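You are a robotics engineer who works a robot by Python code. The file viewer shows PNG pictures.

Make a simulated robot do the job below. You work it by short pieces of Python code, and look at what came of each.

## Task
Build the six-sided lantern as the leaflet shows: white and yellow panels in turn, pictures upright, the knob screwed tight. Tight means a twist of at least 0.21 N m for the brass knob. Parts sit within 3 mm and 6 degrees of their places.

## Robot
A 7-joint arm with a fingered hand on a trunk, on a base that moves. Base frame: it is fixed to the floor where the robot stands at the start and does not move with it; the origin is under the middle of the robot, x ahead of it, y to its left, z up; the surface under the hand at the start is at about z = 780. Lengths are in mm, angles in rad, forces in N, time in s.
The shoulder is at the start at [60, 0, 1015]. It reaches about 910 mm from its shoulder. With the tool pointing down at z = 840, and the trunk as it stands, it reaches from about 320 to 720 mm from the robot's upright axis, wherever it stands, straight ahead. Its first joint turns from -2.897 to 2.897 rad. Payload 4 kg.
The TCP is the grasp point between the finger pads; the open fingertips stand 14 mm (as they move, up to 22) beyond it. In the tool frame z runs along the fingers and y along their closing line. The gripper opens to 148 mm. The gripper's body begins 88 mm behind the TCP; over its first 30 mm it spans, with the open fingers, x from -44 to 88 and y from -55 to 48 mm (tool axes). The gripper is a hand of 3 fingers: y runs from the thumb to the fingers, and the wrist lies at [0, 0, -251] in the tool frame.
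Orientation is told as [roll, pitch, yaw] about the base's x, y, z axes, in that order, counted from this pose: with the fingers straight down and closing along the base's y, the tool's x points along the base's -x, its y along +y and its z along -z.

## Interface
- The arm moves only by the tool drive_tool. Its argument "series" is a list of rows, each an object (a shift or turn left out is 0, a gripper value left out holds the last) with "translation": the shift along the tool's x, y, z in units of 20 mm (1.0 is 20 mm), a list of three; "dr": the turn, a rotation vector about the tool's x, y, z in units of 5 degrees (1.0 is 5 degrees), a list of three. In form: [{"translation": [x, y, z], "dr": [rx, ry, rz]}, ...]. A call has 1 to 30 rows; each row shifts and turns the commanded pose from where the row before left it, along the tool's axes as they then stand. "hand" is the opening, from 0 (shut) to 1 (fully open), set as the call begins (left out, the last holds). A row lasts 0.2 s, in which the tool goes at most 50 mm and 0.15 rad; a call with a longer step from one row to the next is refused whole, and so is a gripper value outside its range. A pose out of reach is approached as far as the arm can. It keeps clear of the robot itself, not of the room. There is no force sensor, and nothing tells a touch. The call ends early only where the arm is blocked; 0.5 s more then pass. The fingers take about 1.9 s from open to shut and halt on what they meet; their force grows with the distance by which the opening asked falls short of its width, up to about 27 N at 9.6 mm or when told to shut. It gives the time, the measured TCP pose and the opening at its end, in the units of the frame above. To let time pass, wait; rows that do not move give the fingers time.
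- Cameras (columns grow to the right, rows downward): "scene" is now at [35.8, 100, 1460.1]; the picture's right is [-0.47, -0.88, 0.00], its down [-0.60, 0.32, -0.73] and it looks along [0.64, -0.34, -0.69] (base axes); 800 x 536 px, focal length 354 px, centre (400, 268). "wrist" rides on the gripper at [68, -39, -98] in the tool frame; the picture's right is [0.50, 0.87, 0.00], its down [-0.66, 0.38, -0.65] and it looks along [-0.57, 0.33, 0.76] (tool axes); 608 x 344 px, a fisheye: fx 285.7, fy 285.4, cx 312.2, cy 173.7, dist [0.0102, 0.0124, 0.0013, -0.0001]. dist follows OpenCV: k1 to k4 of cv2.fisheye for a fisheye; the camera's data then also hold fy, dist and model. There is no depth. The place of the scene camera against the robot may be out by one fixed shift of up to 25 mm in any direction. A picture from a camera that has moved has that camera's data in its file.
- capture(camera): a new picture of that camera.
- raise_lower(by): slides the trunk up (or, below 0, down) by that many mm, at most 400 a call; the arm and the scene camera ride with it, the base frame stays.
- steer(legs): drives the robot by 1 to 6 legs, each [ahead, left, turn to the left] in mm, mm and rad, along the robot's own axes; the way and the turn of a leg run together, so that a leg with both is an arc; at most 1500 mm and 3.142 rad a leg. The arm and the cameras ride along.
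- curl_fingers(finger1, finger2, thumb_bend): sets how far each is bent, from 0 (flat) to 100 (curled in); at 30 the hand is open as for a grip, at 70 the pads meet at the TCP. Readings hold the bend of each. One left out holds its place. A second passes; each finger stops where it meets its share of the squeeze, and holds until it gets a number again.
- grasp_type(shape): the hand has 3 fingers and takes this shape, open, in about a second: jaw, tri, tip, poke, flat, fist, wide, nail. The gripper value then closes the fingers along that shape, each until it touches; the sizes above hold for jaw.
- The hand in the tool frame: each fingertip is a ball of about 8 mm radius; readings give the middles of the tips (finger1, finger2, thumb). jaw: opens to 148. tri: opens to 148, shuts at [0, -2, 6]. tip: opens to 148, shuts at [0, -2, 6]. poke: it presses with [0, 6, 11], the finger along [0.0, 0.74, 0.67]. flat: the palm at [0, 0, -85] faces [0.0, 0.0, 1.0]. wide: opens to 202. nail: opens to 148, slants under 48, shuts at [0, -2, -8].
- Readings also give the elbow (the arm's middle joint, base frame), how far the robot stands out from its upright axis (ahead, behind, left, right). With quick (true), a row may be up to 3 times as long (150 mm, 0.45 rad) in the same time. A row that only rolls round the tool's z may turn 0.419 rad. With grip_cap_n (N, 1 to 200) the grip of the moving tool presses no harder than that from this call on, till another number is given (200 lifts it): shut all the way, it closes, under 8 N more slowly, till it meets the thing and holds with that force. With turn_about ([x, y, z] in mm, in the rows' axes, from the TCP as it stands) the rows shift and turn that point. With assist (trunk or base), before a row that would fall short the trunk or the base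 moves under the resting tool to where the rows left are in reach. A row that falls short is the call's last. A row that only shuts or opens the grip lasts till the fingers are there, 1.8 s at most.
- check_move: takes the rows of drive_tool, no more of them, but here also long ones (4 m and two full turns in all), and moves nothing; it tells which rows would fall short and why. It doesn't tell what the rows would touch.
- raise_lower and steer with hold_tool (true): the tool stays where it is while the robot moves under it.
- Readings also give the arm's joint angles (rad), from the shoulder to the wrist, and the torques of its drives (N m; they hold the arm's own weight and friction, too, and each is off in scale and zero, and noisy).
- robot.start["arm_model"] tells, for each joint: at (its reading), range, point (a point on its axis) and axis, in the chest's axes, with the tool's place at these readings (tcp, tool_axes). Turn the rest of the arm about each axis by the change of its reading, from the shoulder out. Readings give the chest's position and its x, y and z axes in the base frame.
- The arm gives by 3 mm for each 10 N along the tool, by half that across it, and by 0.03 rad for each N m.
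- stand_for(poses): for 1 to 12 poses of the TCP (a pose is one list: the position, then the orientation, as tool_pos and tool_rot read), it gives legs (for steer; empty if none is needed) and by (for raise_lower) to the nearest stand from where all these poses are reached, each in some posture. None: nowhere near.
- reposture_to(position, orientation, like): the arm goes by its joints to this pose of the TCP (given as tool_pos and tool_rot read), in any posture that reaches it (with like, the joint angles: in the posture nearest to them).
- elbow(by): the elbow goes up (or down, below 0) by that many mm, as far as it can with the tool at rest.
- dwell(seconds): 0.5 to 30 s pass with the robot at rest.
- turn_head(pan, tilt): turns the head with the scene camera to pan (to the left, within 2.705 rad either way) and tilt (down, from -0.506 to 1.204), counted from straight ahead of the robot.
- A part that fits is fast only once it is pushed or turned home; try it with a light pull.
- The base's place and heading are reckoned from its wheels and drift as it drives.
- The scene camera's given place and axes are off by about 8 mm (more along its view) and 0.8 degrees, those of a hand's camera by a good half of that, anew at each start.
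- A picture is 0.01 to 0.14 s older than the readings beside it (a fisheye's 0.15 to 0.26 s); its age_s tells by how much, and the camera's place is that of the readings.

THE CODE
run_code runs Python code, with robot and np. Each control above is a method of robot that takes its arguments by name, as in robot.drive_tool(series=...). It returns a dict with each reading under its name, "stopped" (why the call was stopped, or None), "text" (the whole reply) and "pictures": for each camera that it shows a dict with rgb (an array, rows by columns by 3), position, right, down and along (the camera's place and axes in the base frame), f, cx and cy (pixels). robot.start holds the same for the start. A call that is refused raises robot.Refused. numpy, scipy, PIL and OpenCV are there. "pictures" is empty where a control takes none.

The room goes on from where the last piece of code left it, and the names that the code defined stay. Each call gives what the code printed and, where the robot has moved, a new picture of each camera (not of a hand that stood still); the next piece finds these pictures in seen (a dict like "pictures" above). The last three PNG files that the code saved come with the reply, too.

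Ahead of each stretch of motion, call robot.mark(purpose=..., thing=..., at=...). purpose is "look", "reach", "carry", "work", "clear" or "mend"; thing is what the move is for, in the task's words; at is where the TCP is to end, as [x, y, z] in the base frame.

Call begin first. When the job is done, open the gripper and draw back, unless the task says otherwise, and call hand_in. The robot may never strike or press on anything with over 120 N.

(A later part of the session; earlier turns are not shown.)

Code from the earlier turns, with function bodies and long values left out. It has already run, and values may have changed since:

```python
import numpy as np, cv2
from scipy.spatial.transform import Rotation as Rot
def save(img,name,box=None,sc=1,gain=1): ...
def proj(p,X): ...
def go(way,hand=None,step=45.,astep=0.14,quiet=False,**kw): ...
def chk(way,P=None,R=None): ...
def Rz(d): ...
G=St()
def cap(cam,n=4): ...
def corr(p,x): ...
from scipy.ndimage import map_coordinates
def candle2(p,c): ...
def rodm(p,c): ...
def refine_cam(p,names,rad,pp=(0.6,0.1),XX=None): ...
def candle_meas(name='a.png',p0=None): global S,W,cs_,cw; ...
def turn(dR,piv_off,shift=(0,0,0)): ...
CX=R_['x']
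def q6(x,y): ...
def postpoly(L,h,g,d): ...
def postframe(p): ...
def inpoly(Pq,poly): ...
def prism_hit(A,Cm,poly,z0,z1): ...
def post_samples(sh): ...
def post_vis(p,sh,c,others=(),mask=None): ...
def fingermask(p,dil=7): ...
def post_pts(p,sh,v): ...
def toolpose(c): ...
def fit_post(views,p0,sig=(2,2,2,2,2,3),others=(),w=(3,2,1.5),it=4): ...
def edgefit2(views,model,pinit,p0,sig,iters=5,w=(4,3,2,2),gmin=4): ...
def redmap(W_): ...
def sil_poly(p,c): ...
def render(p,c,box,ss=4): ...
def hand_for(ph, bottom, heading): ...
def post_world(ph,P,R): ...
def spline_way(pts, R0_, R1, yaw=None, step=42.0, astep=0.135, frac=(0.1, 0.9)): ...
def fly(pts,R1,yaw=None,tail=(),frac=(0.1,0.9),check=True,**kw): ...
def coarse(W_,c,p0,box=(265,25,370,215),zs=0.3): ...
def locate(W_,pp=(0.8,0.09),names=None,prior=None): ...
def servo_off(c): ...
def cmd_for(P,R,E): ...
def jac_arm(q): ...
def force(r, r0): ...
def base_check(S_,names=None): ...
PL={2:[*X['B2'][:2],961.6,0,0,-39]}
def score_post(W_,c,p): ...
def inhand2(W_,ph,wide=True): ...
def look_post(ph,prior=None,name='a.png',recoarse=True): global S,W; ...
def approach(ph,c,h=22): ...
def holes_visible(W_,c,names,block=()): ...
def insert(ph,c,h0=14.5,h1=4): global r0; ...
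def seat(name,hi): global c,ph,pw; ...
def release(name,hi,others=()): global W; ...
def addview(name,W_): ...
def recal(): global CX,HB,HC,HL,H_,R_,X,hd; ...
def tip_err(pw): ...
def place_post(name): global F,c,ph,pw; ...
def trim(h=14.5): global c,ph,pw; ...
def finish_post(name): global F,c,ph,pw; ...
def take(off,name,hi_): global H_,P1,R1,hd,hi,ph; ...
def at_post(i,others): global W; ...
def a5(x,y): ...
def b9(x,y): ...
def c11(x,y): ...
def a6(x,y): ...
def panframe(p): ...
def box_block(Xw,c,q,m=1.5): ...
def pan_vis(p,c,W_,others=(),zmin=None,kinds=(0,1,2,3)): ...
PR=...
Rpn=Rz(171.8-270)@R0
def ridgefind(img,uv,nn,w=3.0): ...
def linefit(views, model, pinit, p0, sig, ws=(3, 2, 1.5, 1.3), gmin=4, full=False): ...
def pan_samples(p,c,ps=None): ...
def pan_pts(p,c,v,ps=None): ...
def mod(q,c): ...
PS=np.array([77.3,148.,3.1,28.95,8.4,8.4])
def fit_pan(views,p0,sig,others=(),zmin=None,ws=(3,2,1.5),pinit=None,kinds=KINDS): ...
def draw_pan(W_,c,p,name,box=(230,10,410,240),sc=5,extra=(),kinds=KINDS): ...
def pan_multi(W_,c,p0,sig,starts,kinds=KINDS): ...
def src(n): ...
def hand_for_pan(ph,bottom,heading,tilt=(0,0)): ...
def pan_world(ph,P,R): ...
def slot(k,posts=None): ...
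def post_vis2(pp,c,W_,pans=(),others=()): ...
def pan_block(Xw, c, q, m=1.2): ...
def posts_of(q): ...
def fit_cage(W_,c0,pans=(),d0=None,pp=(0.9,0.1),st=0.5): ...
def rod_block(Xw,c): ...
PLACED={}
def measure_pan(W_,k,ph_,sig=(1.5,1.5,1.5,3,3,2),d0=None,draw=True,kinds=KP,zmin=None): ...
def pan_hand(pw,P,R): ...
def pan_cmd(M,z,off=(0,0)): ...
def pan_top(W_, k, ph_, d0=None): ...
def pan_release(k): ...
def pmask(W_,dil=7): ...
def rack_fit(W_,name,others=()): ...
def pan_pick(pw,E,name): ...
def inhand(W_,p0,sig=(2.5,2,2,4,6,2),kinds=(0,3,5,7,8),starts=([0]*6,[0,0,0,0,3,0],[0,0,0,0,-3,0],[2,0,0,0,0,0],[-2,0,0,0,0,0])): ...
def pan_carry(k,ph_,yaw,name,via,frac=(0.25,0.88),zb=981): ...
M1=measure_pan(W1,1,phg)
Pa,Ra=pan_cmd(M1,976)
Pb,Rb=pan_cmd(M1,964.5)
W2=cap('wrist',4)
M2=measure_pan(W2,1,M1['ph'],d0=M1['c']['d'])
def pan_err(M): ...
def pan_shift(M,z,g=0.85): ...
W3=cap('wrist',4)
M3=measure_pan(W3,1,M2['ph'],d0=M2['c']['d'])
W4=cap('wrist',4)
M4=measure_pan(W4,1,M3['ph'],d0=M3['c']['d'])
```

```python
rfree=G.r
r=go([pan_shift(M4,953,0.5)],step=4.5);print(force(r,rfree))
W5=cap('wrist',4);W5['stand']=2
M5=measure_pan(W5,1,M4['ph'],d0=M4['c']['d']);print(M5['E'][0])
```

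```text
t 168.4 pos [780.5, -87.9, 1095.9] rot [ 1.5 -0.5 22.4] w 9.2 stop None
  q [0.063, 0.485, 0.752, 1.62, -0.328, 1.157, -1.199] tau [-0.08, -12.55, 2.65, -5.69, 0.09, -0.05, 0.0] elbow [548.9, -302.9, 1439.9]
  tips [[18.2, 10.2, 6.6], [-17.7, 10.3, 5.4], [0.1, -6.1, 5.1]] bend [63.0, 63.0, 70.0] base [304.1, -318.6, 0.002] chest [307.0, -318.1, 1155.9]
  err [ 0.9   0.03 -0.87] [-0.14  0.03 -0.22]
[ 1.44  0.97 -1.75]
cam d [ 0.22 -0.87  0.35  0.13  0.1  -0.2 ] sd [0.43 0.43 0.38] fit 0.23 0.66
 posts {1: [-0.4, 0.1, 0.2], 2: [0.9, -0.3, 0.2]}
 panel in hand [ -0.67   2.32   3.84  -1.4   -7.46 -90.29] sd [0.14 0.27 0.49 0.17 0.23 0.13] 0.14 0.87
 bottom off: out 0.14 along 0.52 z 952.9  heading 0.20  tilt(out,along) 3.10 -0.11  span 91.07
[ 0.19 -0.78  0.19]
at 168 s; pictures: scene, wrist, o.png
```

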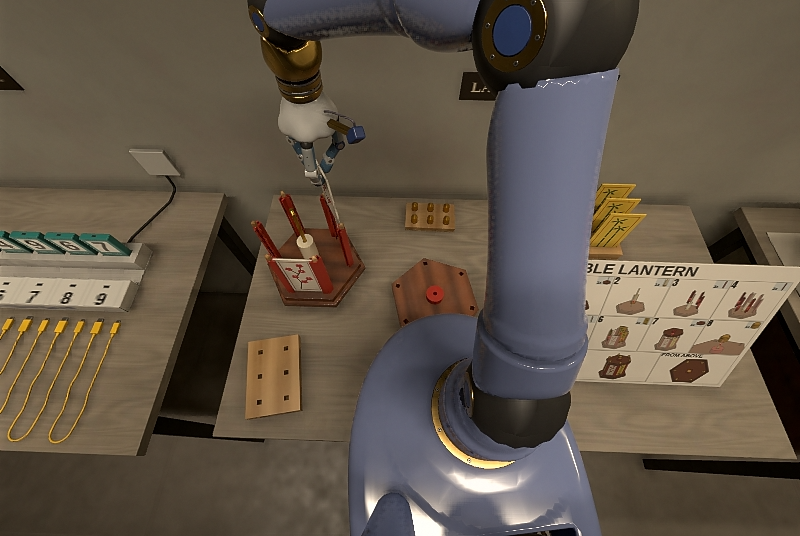

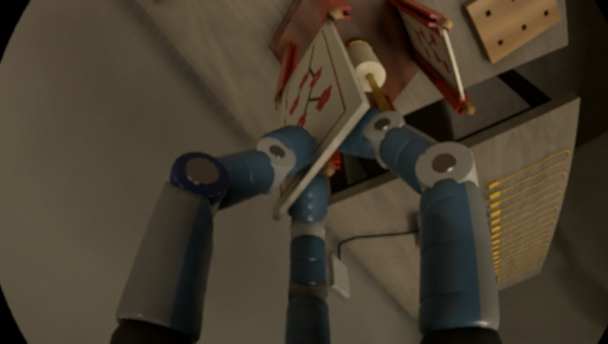

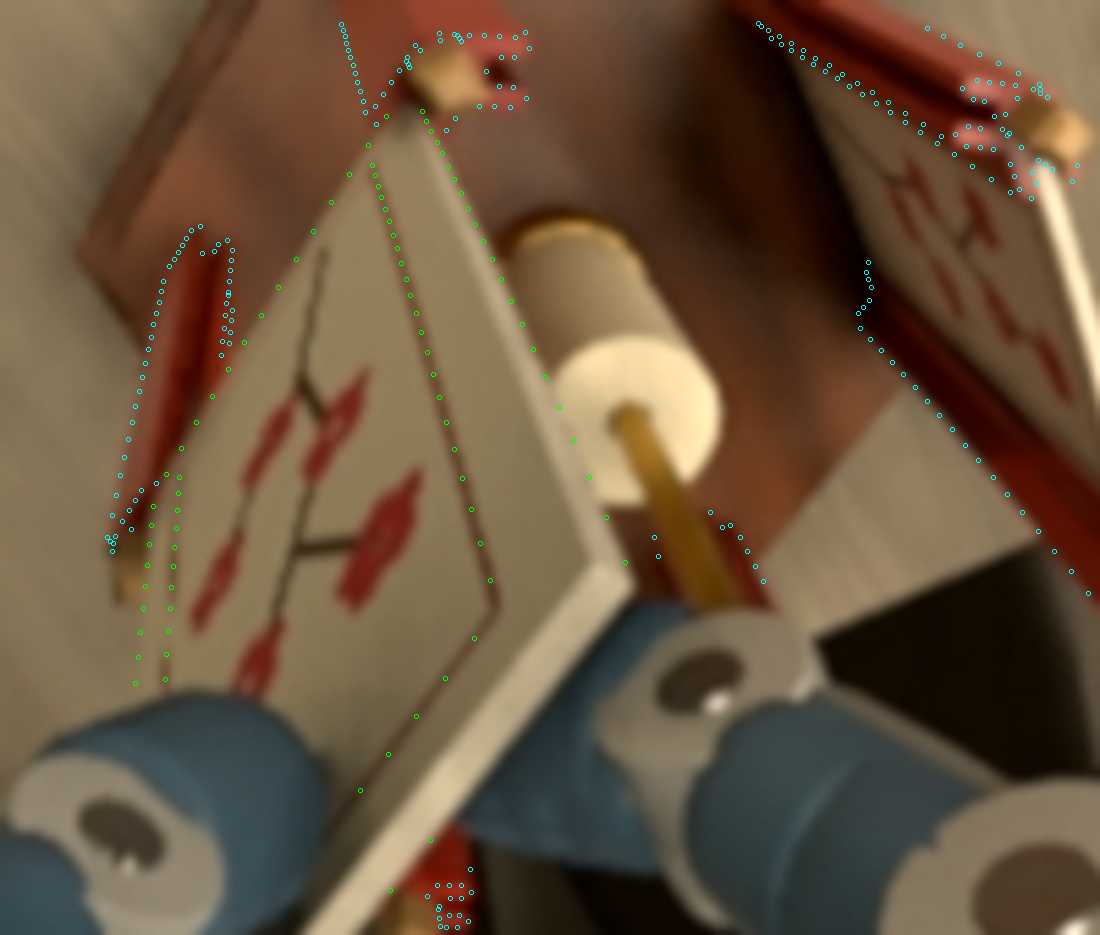

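```python
def pan_home(M,k,name):
    d=np.r_[M['m']-M['pw'][:2],958.0-M['pw'][2]];P=G.P.copy();T=P+d
    robot.mark(purpose='work',thing=name,at=[float(a) for a in T])
    r=go([(P+d*[1,1,0]+[0,0,-30],G.R,15),(T+[0,0,12],G.R,22),(T,G.R,6)],step=22)
    W_=cap('wrist',4);W_['stand']=2;W_['home']=True
    return pan_top(W_,k,M['ph'],M['c']['d'])
pw6,c6=pan_home(M5,1,'white panel 2')
```

```text
t 170.9 pos [780.7, -90.8, 954.2] rot [ 1.5 -0.5 22.4] w 8.1 stop None
  q [-0.019, 0.684, 0.62, 1.784, -0.487, 0.82, -1.093] tau [0.27, -13.17, 2.52, -4.07, 0.05, 0.0, -0.06] elbow [601.8, -289.0, 1397.5]
  tips [[18.5, 9.2, 5.9], [-18.4, 8.9, 6.2], [0.1, -6.1, 5.1]] bend [64.0, 64.0, 70.0] base [304.1, -318.6, 0.002] chest [306.9, -318.0, 1155.9]
  err [0.59 0.11 0.29] [-0.14  0.03 -0.22]
cam d [-0.99 -0.79 -0.67  0.2   0.08 -0.16] posts [[-0.1, 0.3, 0.1], [-0.3, 0.1, 0.9], [-0.3, -0.3, 0.9], [-0.3, -0.2, 0.3], [0.0, -0.0, -0.0], [0.2, 0.1, -0.1]]
top [778.26 -89.87 960.13   0.01  -0.07 -68.3 ] [0.57 0.4  0.78 0.29 0.24 0.12] 0.13 0.89 expected from the hand 958.72
at 171 s; pictures: scene, wrist, o.png
```

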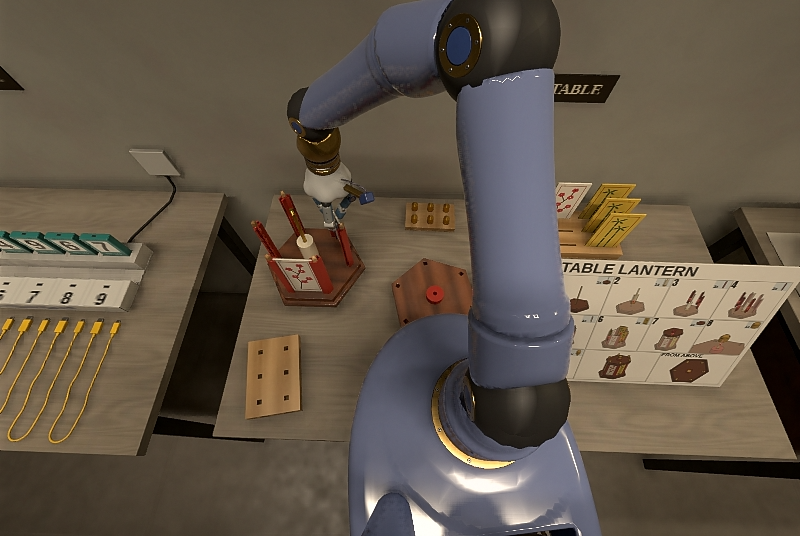

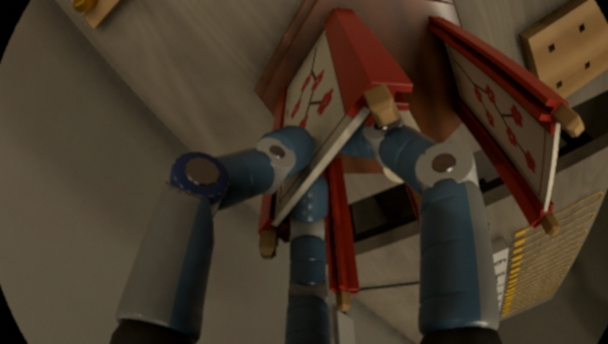

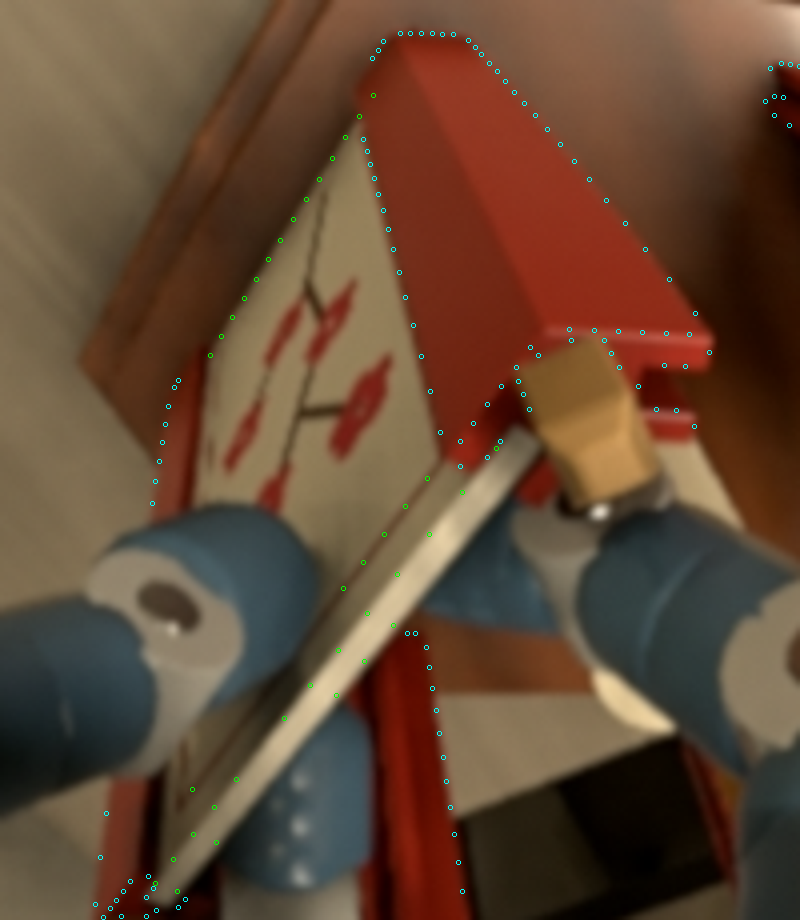

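```python
def pan_next(k,name_old,key,name,pts,yaw=None,frac=(0.15,0.88)):
    PLACED[k]=np.array([*slot(k)[0],959.5,0,0,slot(k)[1]])
    robot.mark(purpose='clear',thing=name_old,at=[float(G.P[0]),float(G.P[1]),float(G.P[2]+28)])
    r=go(pan_release(k),hand=0.18,step=30,quiet=True)
    if r['stopped']: print(r['stopped']);return
    T=np.array([*PR[key][:2],972.])-2.4*Rpn[:,1]
    robot.mark(purpose='reach',thing=name,at=[float(T[0]),float(T[1]),927.])
    r=fly(list(pts)+[T+[0,8,20]],Rpn,yaw=yaw,tail=[(T,Rpn)],hand=0.26,frac=frac)
    W_=cap('wrist',4);W_['stand']=2;pw,c=rack_fit(W_,key);draw_pan(W_,c,pw,'o.png',(260,0,440,200),4,kinds=(0,3,4,5,7,8));print('E',servo_off(c)[0])
    return pw,c,W_
pw3,cq,Wq=pan_next(1,'white panel 2','w3','white panel 3',[(782,-100,1012),(795,-230,1035),(820,-540,1020)])
```

```text
t 177.7 pos [826.2, -644.2, 970.2] rot [ -0.2   0.1 -98.6] w 37.7 stop None
  q [0.674, 0.817, 0.093, 1.304, -0.079, 1.028, -0.419] tau [-0.26, -17.26, 0.6, -5.96, 0.11, 0.03, -0.02] elbow [579.9, -480.6, 1358.6]
  tips [[23.2, 13.6, 6.5], [-24.5, 13.8, 6.0], [0.1, -27.3, 5.8]] bend [60.0, 60.0, 60.0] base [304.1, -318.6, 0.002] chest [306.9, -318.3, 1155.3]
  err [-1.22 -1.24 -1.8 ] [ 0.14  0.15 -0.41]
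w3 [ 829.68 -642.98  932.25   -5.41    0.13  172.01] [0.13 0.22 0.53 0.35 0.6  0.13] (0.15, 0.8)
E [-1.27 -2.05 -1.95]
at 178 s; pictures: scene, wrist, o.png
```

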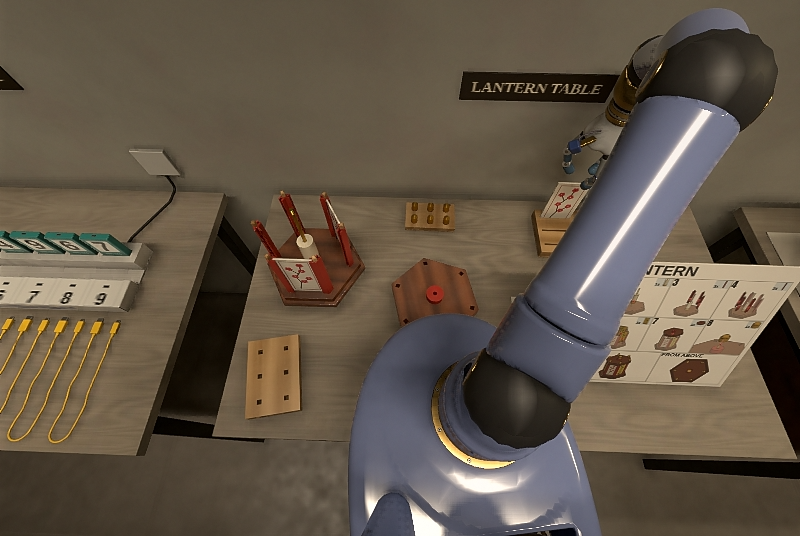

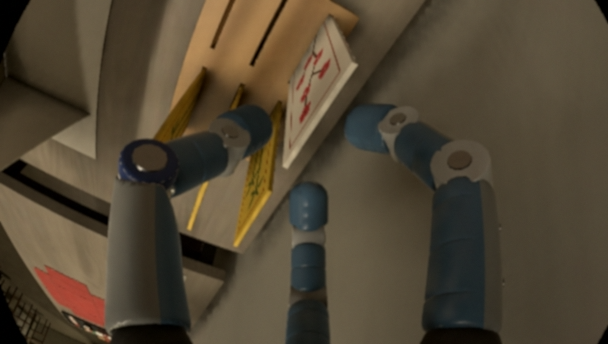

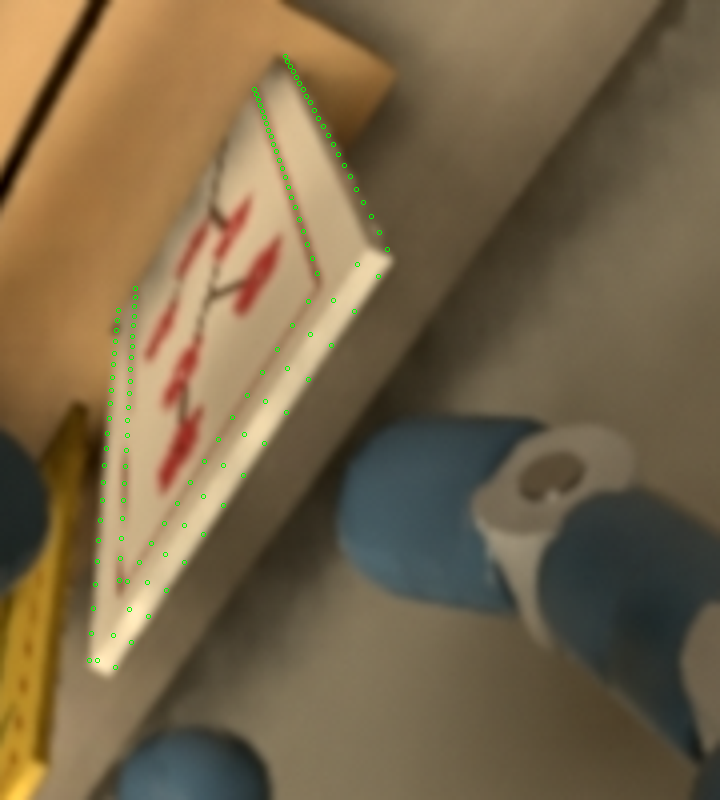

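```python
def rect_face(W_,c,pw,sc=3):
    O,F=panframe(pw);s_=np.sign((c['position']-O)@F[:,0]);ys=np.arange(-45,45,1/sc)*s_;zs=-np.arange(-5,153,1/sc)
    Y,Z=np.meshgrid(ys,zs);Xw=O+np.stack([np.full_like(Y,s_*1.55),Y,Z],-1).reshape(-1,3)@F.T;uv=proj(c,Xw)
    return np.stack([map_coordinates(np.asarray(W_['rgb'],np.float32)[...,k],[uv[:,1],uv[:,0]],order=3) for k in range(3)],-1).reshape(len(zs),len(ys),3)
a=rect_face(W5,M5['c'],PLACED[5]);b=rect_face(Wq,cq,pw3);d=rect_face(W5,M5['c'],M5['pw'])
S=cap('scene',4);S['stand']=2;e=rect_face(S,corr(S,CX),PLACED[5])
save(np.hstack([a*2.0,b*1.2,d*1.5,e*1.2]),'r.png')
save(S['rgb'],'s.png',(545,275,800,390),5,1.1)
```

```text
at 178 s; pictures: r.png, s.png
```

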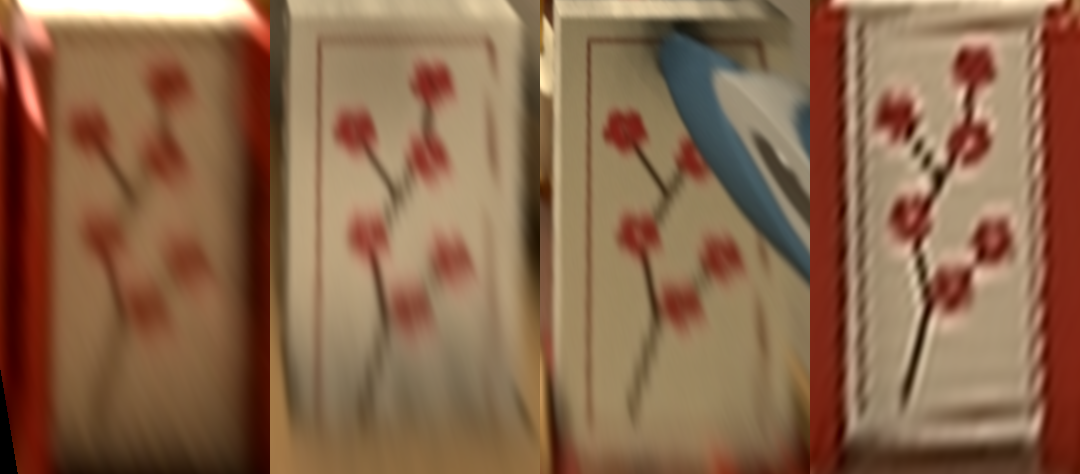

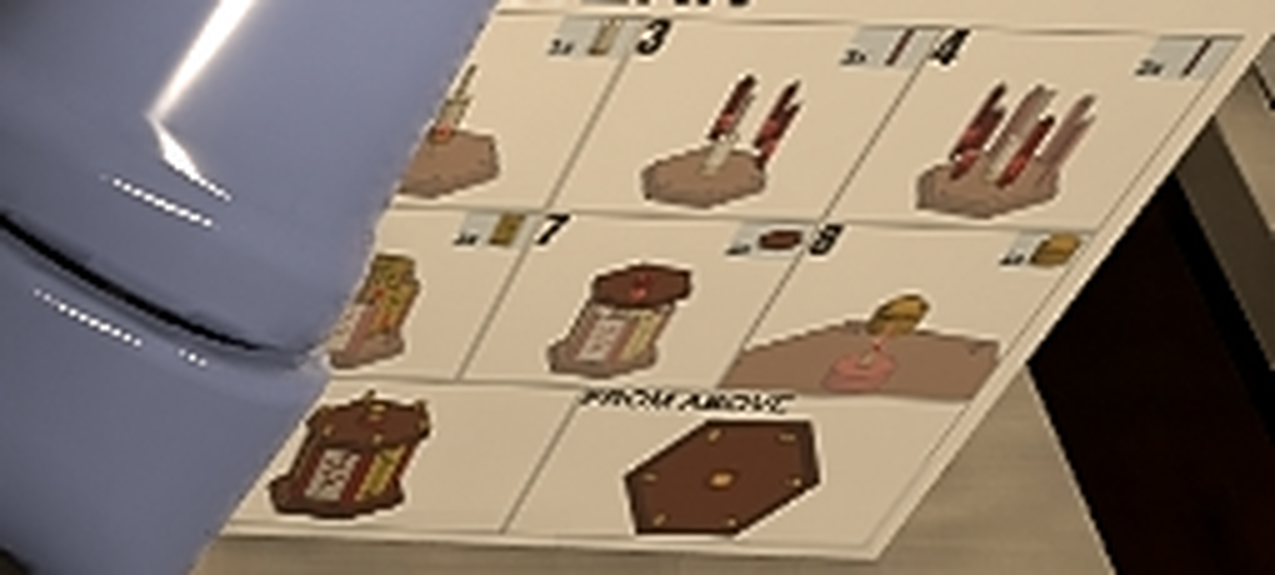

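```python
FLIP={3:1,2:1}
def slot(k,posts=None):
    posts=posts or PL;a=np.array(posts[k][:2],float);b=np.array(posts[(k+1)%6][:2],float);d=b-a
    return (a+b)/2,(np.degrees(np.arctan2(-d[0],d[1]))+180*FLIP.get(k,0)+180)%360-180,np.linalg.norm(d)
E=0.5*servo_off(cq)[0]+np.array([-0.3,-0.3,0.5])
r=pan_pick(pw3,E,'white panel 3')
Wg=cap('wrist',3);ph=inhand(Wg,[0,2,5,0,-4,-90])
```

```text
t 178.4 pos [826.3, -641.8, 925.8] rot [ -0.2   0.1 -98.6] w 37.7 stop None
  q [0.689, 0.883, 0.119, 1.33, -0.115, 0.937, -0.393] tau [-0.35, -17.16, 0.31, -5.13, 0.08, -0.03, 0.01] elbow [585.5, -494.7, 1341.5]
  tips [[23.2, 13.6, 6.5], [-23.3, 14.2, 7.0], [0.1, -27.3, 5.8]] bend [60.0, 60.0, 60.0] base [304.1, -318.6, 0.002] chest [307.2, -318.2, 1155.6]
  err [-1.94 -0.48 -1.8 ] [ 0.08  0.16 -0.41]
t 180.5 pos [826.1, -641.8, 926.0] rot [ -0.1   0.1 -98.6] w 11.1 stop None
  q [0.689, 0.883, 0.119, 1.332, -0.115, 0.935, -0.393] tau [-0.24, -17.64, 0.6, -5.47, 0.03, 0.01, -0.02] elbow [585.5, -494.7, 1341.5]
  tips [[17.9, 10.8, 6.9], [-17.5, 11.3, 5.5], [0.0, -7.4, 4.7]] bend [63.0, 63.0, 69.0] base [304.1, -318.6, 0.002] chest [307.0, -318.3, 1155.6]
in hand [ -0.64   1.13   6.47  -0.22  -3.37 -89.12] [0.25 0.19 0.51 0.51 0.38 0.15] (0.13, 0.73)
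at 181 s; pictures: scene, wrist, o.png
```

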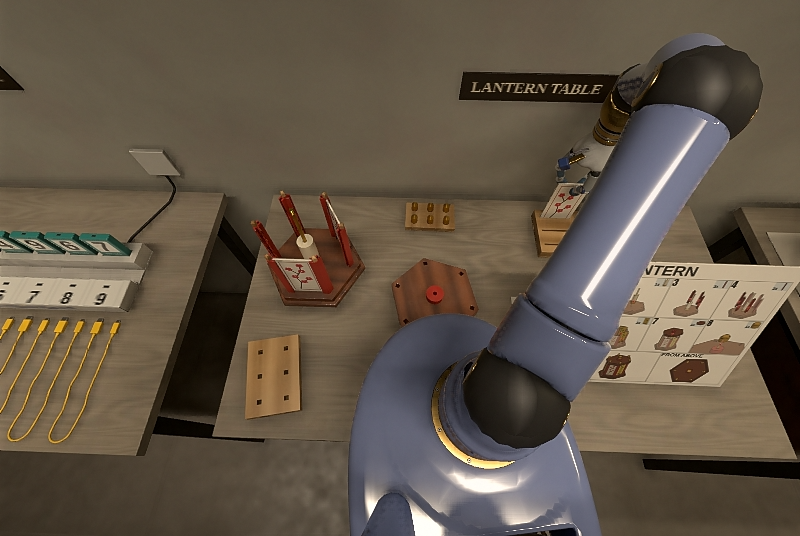

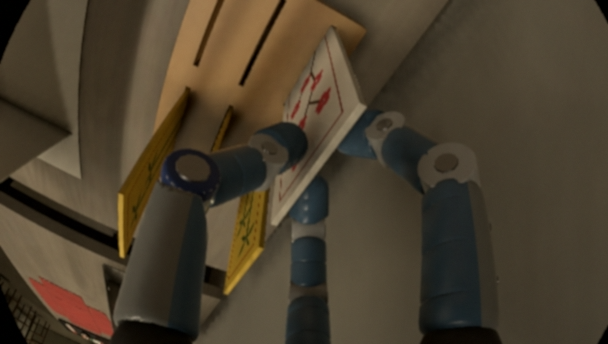

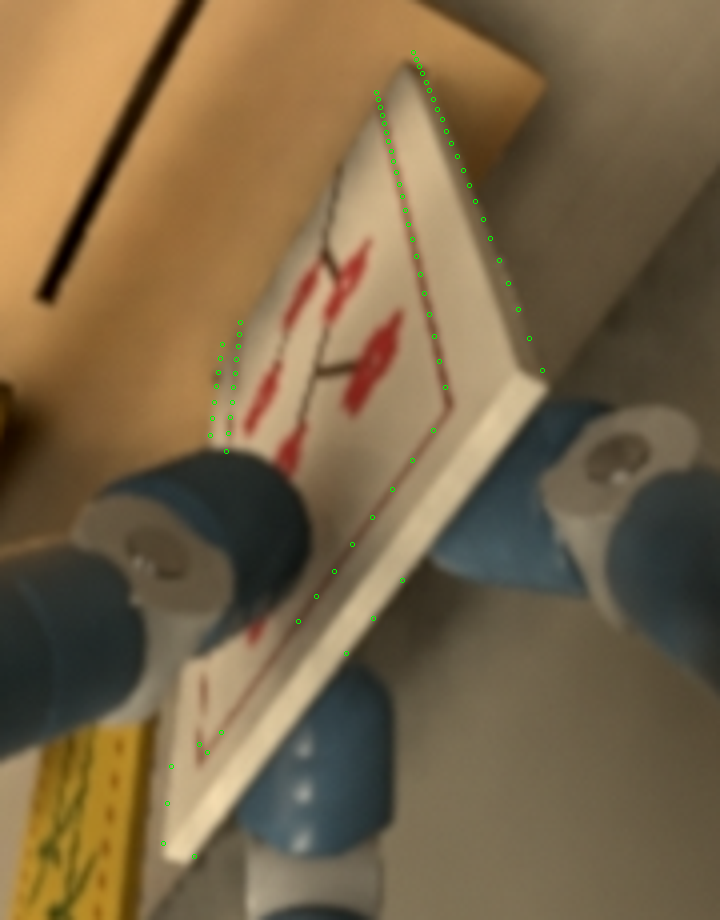

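```python
def pan_fly(k,ph_,name,via,frac=(0.3,0.9),zb=979):
    m,hd,L=slot(k);Ph,Rh=hand_for_pan(ph_,[*m,zb],hd)
    robot.mark(purpose='carry',thing=name,at=[float(Ph[0]),float(Ph[1]),953.])
    P=G.P.copy();up=np.array([0.025,-0.004,1]);head=[(P+up*a,G.R) for a in (3,9,20,40)]
    way=spline_way([P+up*40]+list(via)+[Ph+[0,0,20]],G.R,Rh,None,frac=frac)+[(Ph+[0,0,10],Rh),(Ph,Rh)]
    t=chk(head[-1:]+way[2::3]+[way[-1]])
    if not t.startswith('every'): print('CHECK',t);return
    r=go(head+way,astep=0.149)
    W_=cap('wrist',4);W_['stand']=2;M=measure_pan(W_,k,ph_,sig=(1.5,1.5,2,3,3,2));M['W']=W_;return M
phg=ph+[0,1.1,-0.8,-0.8,-3.0,-1.0]
M1=pan_fly(3,phg,'white panel 3',[(828,-625,1015),(826,-450,1095),(822,-200,1141),(815,-10,1143)])
```

```text
t 185.9 pos [797.4, 40.4, 1120.3] rot [  2.3  -0.3 -37.8] w 8.9 stop None
  q [-0.393, 0.674, 0.527, 1.166, -0.328, 1.339, -0.026] tau [0.16, -16.28, 2.45, -5.84, 0.12, -0.12, -0.06] elbow [577.3, -208.3, 1397.1]
  tips [[18.2, 10.2, 5.8], [-18.5, 9.8, 5.6], [0.6, -5.2, 5.2]] bend [63.0, 63.0, 70.0] base [304.1, -318.6, 0.002] chest [306.0, -317.9, 1154.9]
  err [ 1.34 -1.6  -0.95] [-0.06  0.11 -0.12]
cam d [-0.37  0.66  0.11  0.06  0.06  0.05] sd [0.47 0.47 0.52] fit 0.27 0.63
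 posts {3: [0.1, 0.3, -0.2], 4: [-0.2, 0.0, 0.2]}
 panel in hand [ -0.28   3.03   5.31  -0.19  -8.75 -89.79] sd [0.28 0.07 0.43 0.25 0.12 0.12] 0.11 0.94
 bottom off: out 2.57 along 2.19 z 978.4  heading -0.04  tilt(out,along) 2.44 0.53  span 90.04
at 186 s; pictures: scene, wrist, o.png
```

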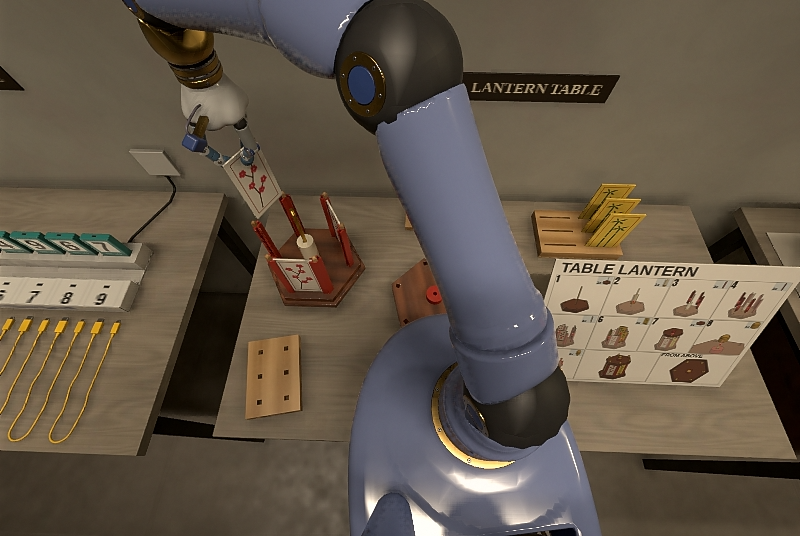

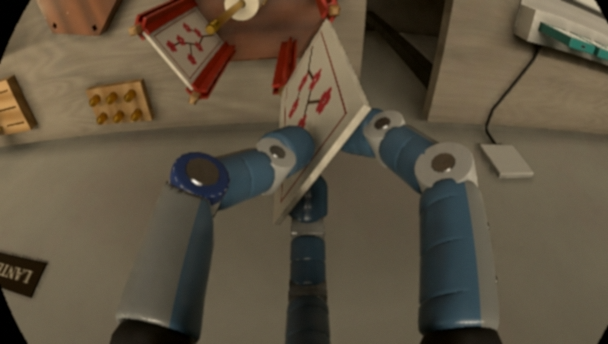

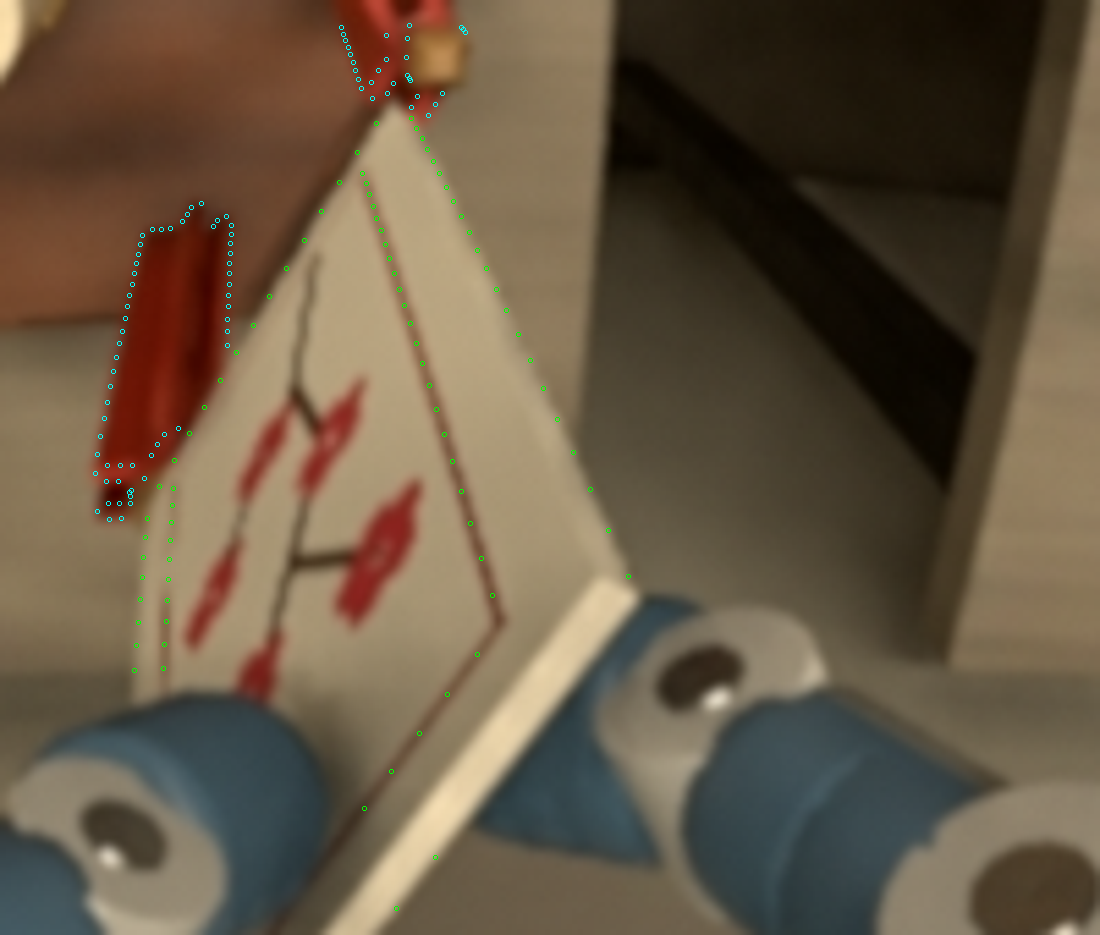

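```python
def oa(M):
    e,zb=pan_err(M);nv=np.array([np.cos(np.radians(M['hd'])),np.sin(np.radians(M['hd']))]);return e@nv,e@np.array([-nv[1],nv[0]]),zb
def remeasure(M,k,draw=True):
    W_=cap('wrist',4);W_['stand']=2;M2_=measure_pan(W_,k,M['ph'],d0=M['c']['d'],draw=draw);M2_['W']=W_;return M2_
def pan_enter(M,k):
    P,R=pan_shift(M,976.3,0.9);dh=(M['hd']-M['pw'][5]+180)%360-180
    if abs(dh)>0.4: R=Rz(dh*0.8)@R
    r=go([(P,R),(P+[0,0,-11.3],R)],step=8,quiet=True);M=remeasure(M,k)
    for i in range(3):
        o,a,zb=oa(M)
        if abs(o)<0.62 and abs(a)<0.85: break
        r=go([pan_shift(M,max(zb-1.2,963.2) if zb>963.2 else zb,0.85)],step=8,quiet=True);M=remeasure(M,k)
    else:
        o,a,zb=oa(M)
        if not(abs(o)<0.62 and abs(a)<0.85): print('not centred');return M,False
    z0=M['ph'][2];rf=G.r
    r=go([pan_shift(M,953,0.5)],step=4.5,quiet=True);print('force',force(r,rf).round(1));M=remeasure(M,k)
    ok=abs(M['ph'][2]-z0)<1.8 and oa(M)[2]<956;print('entered',ok);return M,ok
M2,ok=pan_enter(M1,3)
```

```text
cam d [-0.96  0.25  0.24  0.04  0.06  0.04] sd [0.46 0.46 0.49] fit 0.29 0.56
 posts {3: [0.1, 0.6, 0.3], 4: [-0.3, 0.2, 0.6]}
 panel in hand [ -0.08   3.23   5.03  -0.43 -10.01 -89.93] sd [0.27 0.06 0.42 0.25 0.11 0.12] 0.07 0.92
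 bottom off: out 1.18 along 1.07 z 964.6  heading -0.23  tilt(out,along) 3.88 0.11  span 90.08
cam d [-1.73 -0.32  0.5   0.06  0.07  0.02] sd [0.46 0.46 0.49] fit 0.29 0.56
 posts {3: [0.3, 0.6, -0.1], 4: [-0.1, -0.0, 1.5]}
 panel in hand [  0.02   3.31   4.77  -0.26  -9.81 -89.94] sd [0.28 0.07 0.44 0.25 0.12 0.12] 0.07 0.89
 bottom off: out 0.20 along -0.12 z 963.0  heading -0.43  tilt(out,along) 3.62 0.27  span 89.92
force [ 2.4  2.6 -1.6]
cam d [-0.98 -0.17  1.4   0.09 -0.08  0.  ] sd [0.46 0.45 0.46] fit 0.32 0.56
 posts {3: [-0.0, 0.6, 0.1], 4: [0.2, 0.1, 0.8]}
 panel in hand [ -0.05   3.35   4.86  -0.14 -10.54 -90.  ] sd [0.28 0.07 0.43 0.25 0.12 0.12] 0.09 0.91
 bottom off: out 0.43 along -0.24 z 953.8  heading -0.22  tilt(out,along) 4.00 0.67  span 89.53
entered True
at 188 s; pictures: scene, wrist, o.png
```

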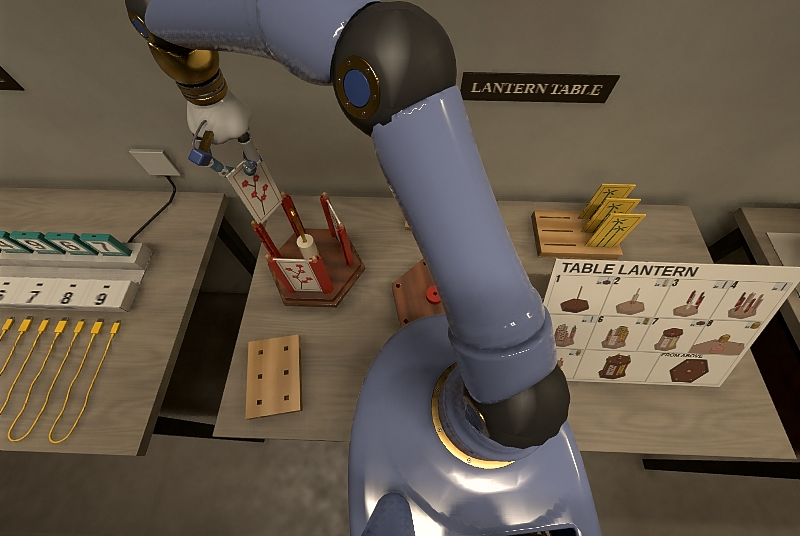

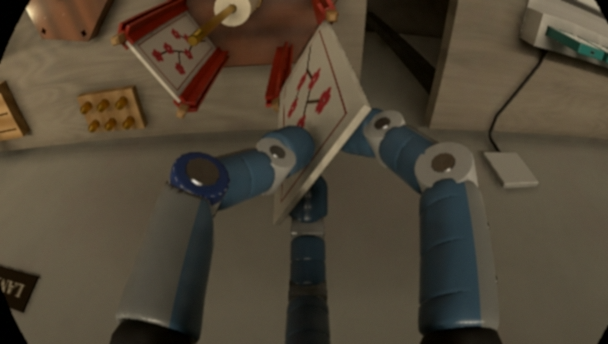

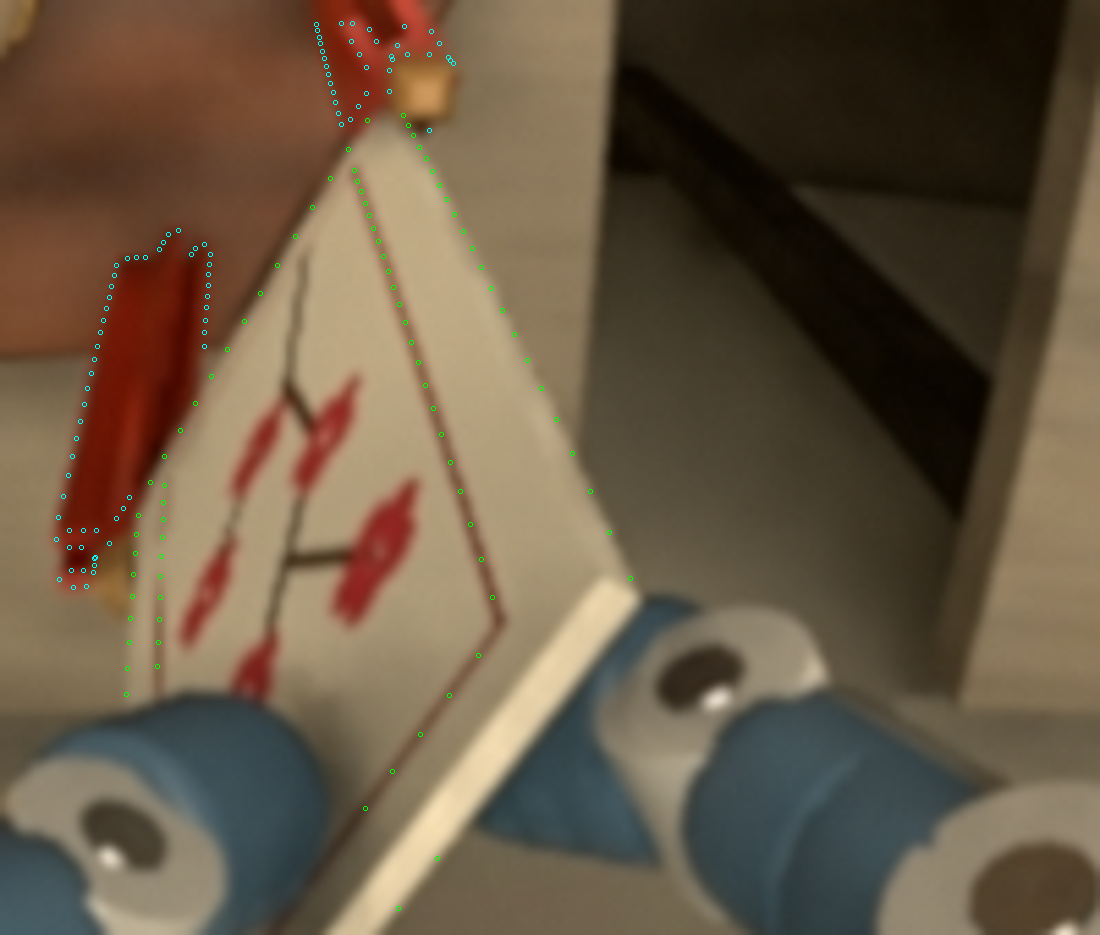

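```python
def pan_home(M,k,name):
    d=np.r_[M['m']-M['pw'][:2],958.0-M['pw'][2]];P=G.P.copy();T=P+d
    t=M['pw'][3:5]*0.6;dR=Rot.from_rotvec(np.array([-t[1],t[0],0])/PS[1]).as_matrix();R=dR@G.R
    robot.mark(purpose='work',thing=name,at=[float(a) for a in T])
    r=go([(P+d*[1,1,0]+[0,0,-30],R,15),(T+[0,0,12],R,22),(T,R,6)],step=22)
    W_=cap('wrist',4);W_['stand']=2;M['Wh']=W_
    return pan_top(W_,k,M['ph'],M['c']['d'])
# check the sign of the tilt correction
t=M2['pw'][3:5];dR=Rot.from_rotvec(np.array([-t[1],t[0],0])/PS[1]).as_matrix();print(t,dR@np.r_[t,-148])
assert np.linalg.norm((dR@np.r_[t,-148])[:2])<0.2
pw6,c6=pan_home(M2,3,'white panel 3')
```

```text
[-1.91 -3.58] [   0.      0.   -148.06]
t 190.8 pos [793.7, 42.5, 951.8] rot [  3.2  -0.2 -37.8] w 8.9 stop None
  q [-0.4, 0.843, 0.468, 1.417, -0.424, 0.925, 0.059] tau [-0.32, -16.28, 2.48, -4.74, 0.16, -0.04, 0.0] elbow [612.9, -193.5, 1357.2]
  tips [[18.7, 10.6, 6.1], [-19.4, 10.2, 6.0], [0.1, -4.7, 4.9]] bend [63.0, 63.0, 70.0] base [304.1, -318.6, 0.002] chest [306.1, -317.8, 1155.3]
  err [-0.75 -0.55 -1.02] [-0.15  0.2  -0.11]
cam d [-0.49 -0.36  1.82 -0.03 -0.16 -0.06] posts [[-0.0, -0.0, -0.0], [-0.2, -0.1, 0.3], [-0.1, -0.0, 0.2], [0.4, 0.1, -1.4], [0.1, -0.2, -2.2], [0.0, 0.0, 0.0]]
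top [ 796.61   43.41  960.58   -0.13   -0.17 -127.57] [0.52 0.46 0.69 0.27 0.25 0.14] 0.19 0.76 expected from the hand 959.06
at 191 s; pictures: scene, wrist, o.png
```

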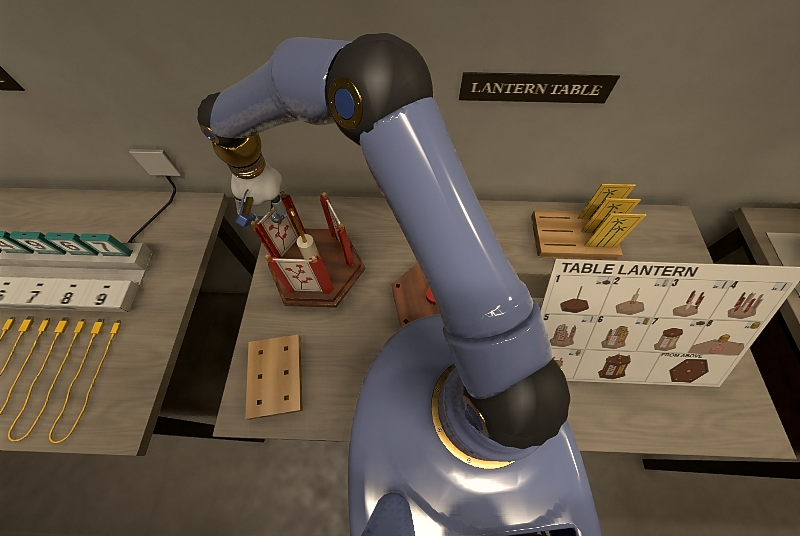

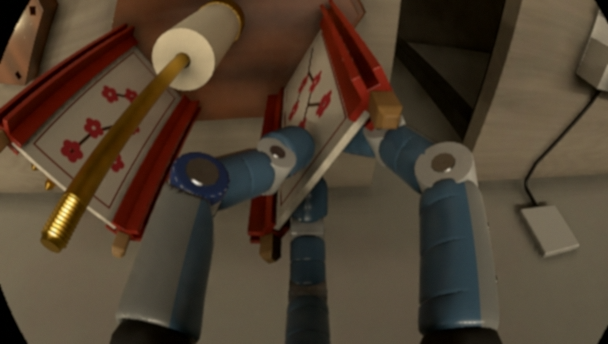

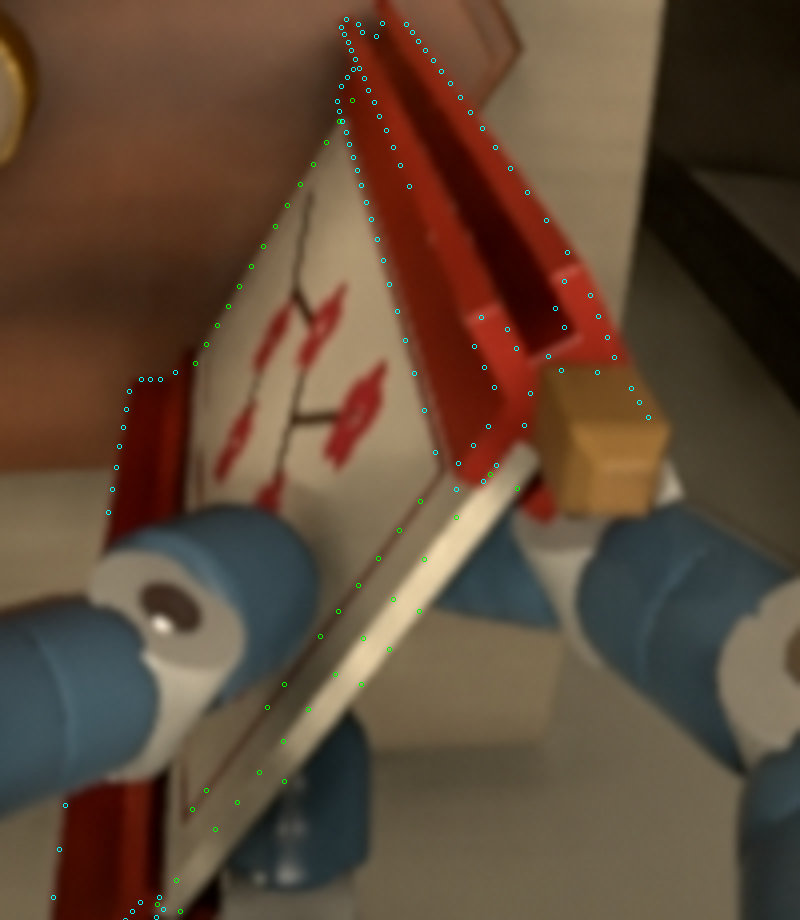

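```python
WROD=(M2['Wh'],c6)
PR['y1']=[732.5,-731.5,931.8,-5,0,171.8];PR['y2']=[773.5,-736.5,931.8,-5,0,171.8];PR['y3']=[815,-742,931.8,-5,0,171.8]
py1,cq,Wq=pan_next(3,'white panel 3','y1','yellow panel 1',[(798,43,1025),(808,0,1058),(795,-200,1058),(740,-620,1025)],frac=(0.2,0.88))
```

```text
t 197.7 pos [727.9, -732.7, 972.4] rot [ -0.2   0.1 -98.3] w 39.6 stop None
  q [0.894, 0.775, 0.065, 1.377, -0.056, 0.997, -0.667] tau [-0.47, -16.78, 0.02, -5.92, 0.1, 0.07, 0.0] elbow [532.4, -518.0, 1368.6]
  tips [[23.5, 14.4, 5.9], [-23.9, 14.1, 6.1], [0.0, -27.1, 5.4]] bend [59.0, 60.0, 59.0] base [304.1, -318.6, 0.002] chest [307.5, -318.6, 1154.7]
  err [-2.22 -1.54  0.4 ] [ 0.15  0.21 -0.12]
y1 [ 732.16 -731.82  930.88   -5.41    0.29  171.52] [0.13 0.22 0.53 0.34 0.59 0.12] (0.14, 0.83)
E [-2.29 -1.71  0.54]
at 198 s; pictures: scene, wrist, o.png
```

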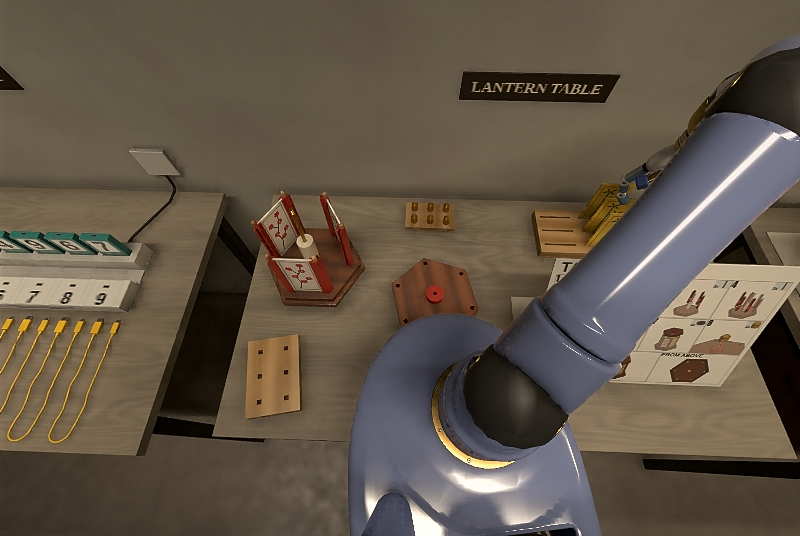

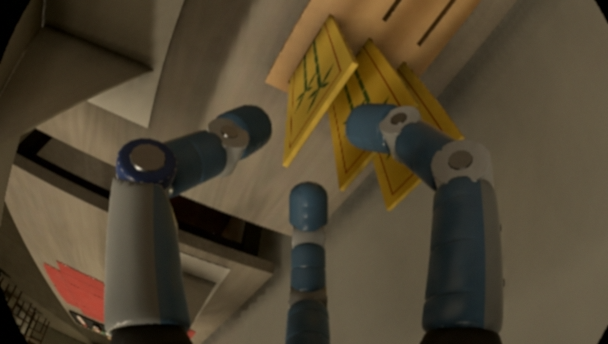

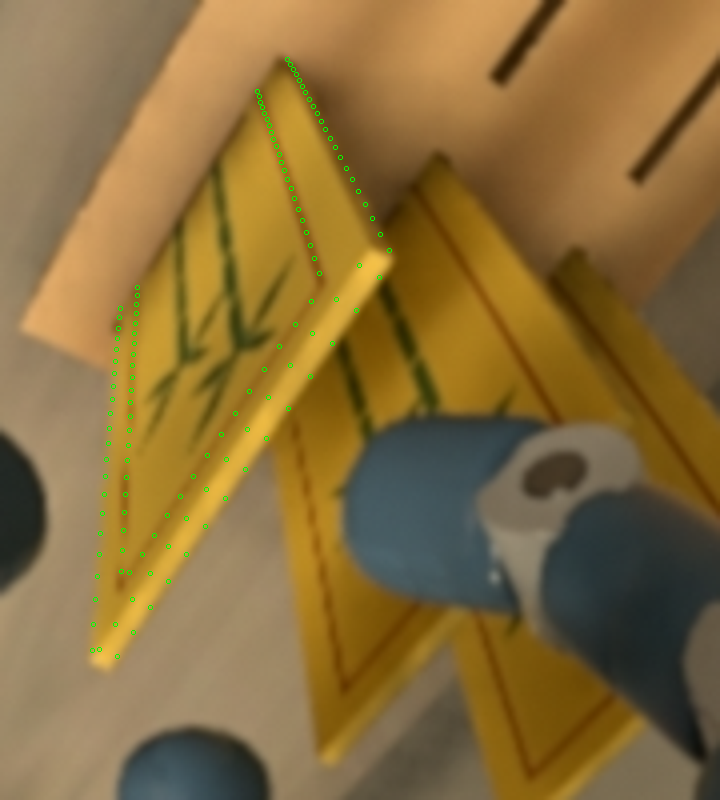

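```python
E=0.6*servo_off(cq)[0]+np.array([-0.5,-0.2,0.0])
r=pan_pick(py1,E,'yellow panel 1')
Wg=cap('wrist',3);ph=inhand(Wg,[0,1.5,5,0,-3,-90])
```

```text
t 198.6 pos [730.7, -730.7, 926.2] rot [ -0.2   0.1 -98.4] w 39.6 stop None
  q [0.885, 0.845, 0.059, 1.4, -0.058, 0.901, -0.66] tau [-0.19, -17.61, 0.1, -5.1, 0.08, -0.06, -0.03] elbow [540.8, -529.1, 1351.4]
  tips [[23.5, 14.4, 5.9], [-23.9, 14.1, 6.1], [0.0, -27.1, 5.4]] bend [59.0, 60.0, 59.0] base [304.1, -318.6, 0.002] chest [307.5, -318.6, 1154.7]
  err [-0.96 -0.44  0.09] [ 0.15  0.21 -0.23]
t 200.6 pos [730.8, -730.9, 926.4] rot [ -0.2   0.  -98.4] w 11.0 stop None
  q [0.885, 0.845, 0.059, 1.401, -0.058, 0.901, -0.66] tau [-0.23, -17.26, 0.14, -5.39, 0.05, -0.02, -0.01] elbow [540.8, -529.1, 1351.4]
  tips [[17.9, 10.4, 6.6], [-18.8, 11.2, 5.9], [0.1, -8.0, 4.9]] bend [63.0, 63.0, 69.0] base [304.1, -318.6, 0.002] chest [307.6, -318.7, 1154.6]
in hand [ -0.13   1.58   5.13  -0.54  -4.55 -89.3 ] [0.26 0.21 0.55 0.46 0.38 0.16] (0.21, 0.77)
at 201 s; pictures: scene, wrist, o.png
```

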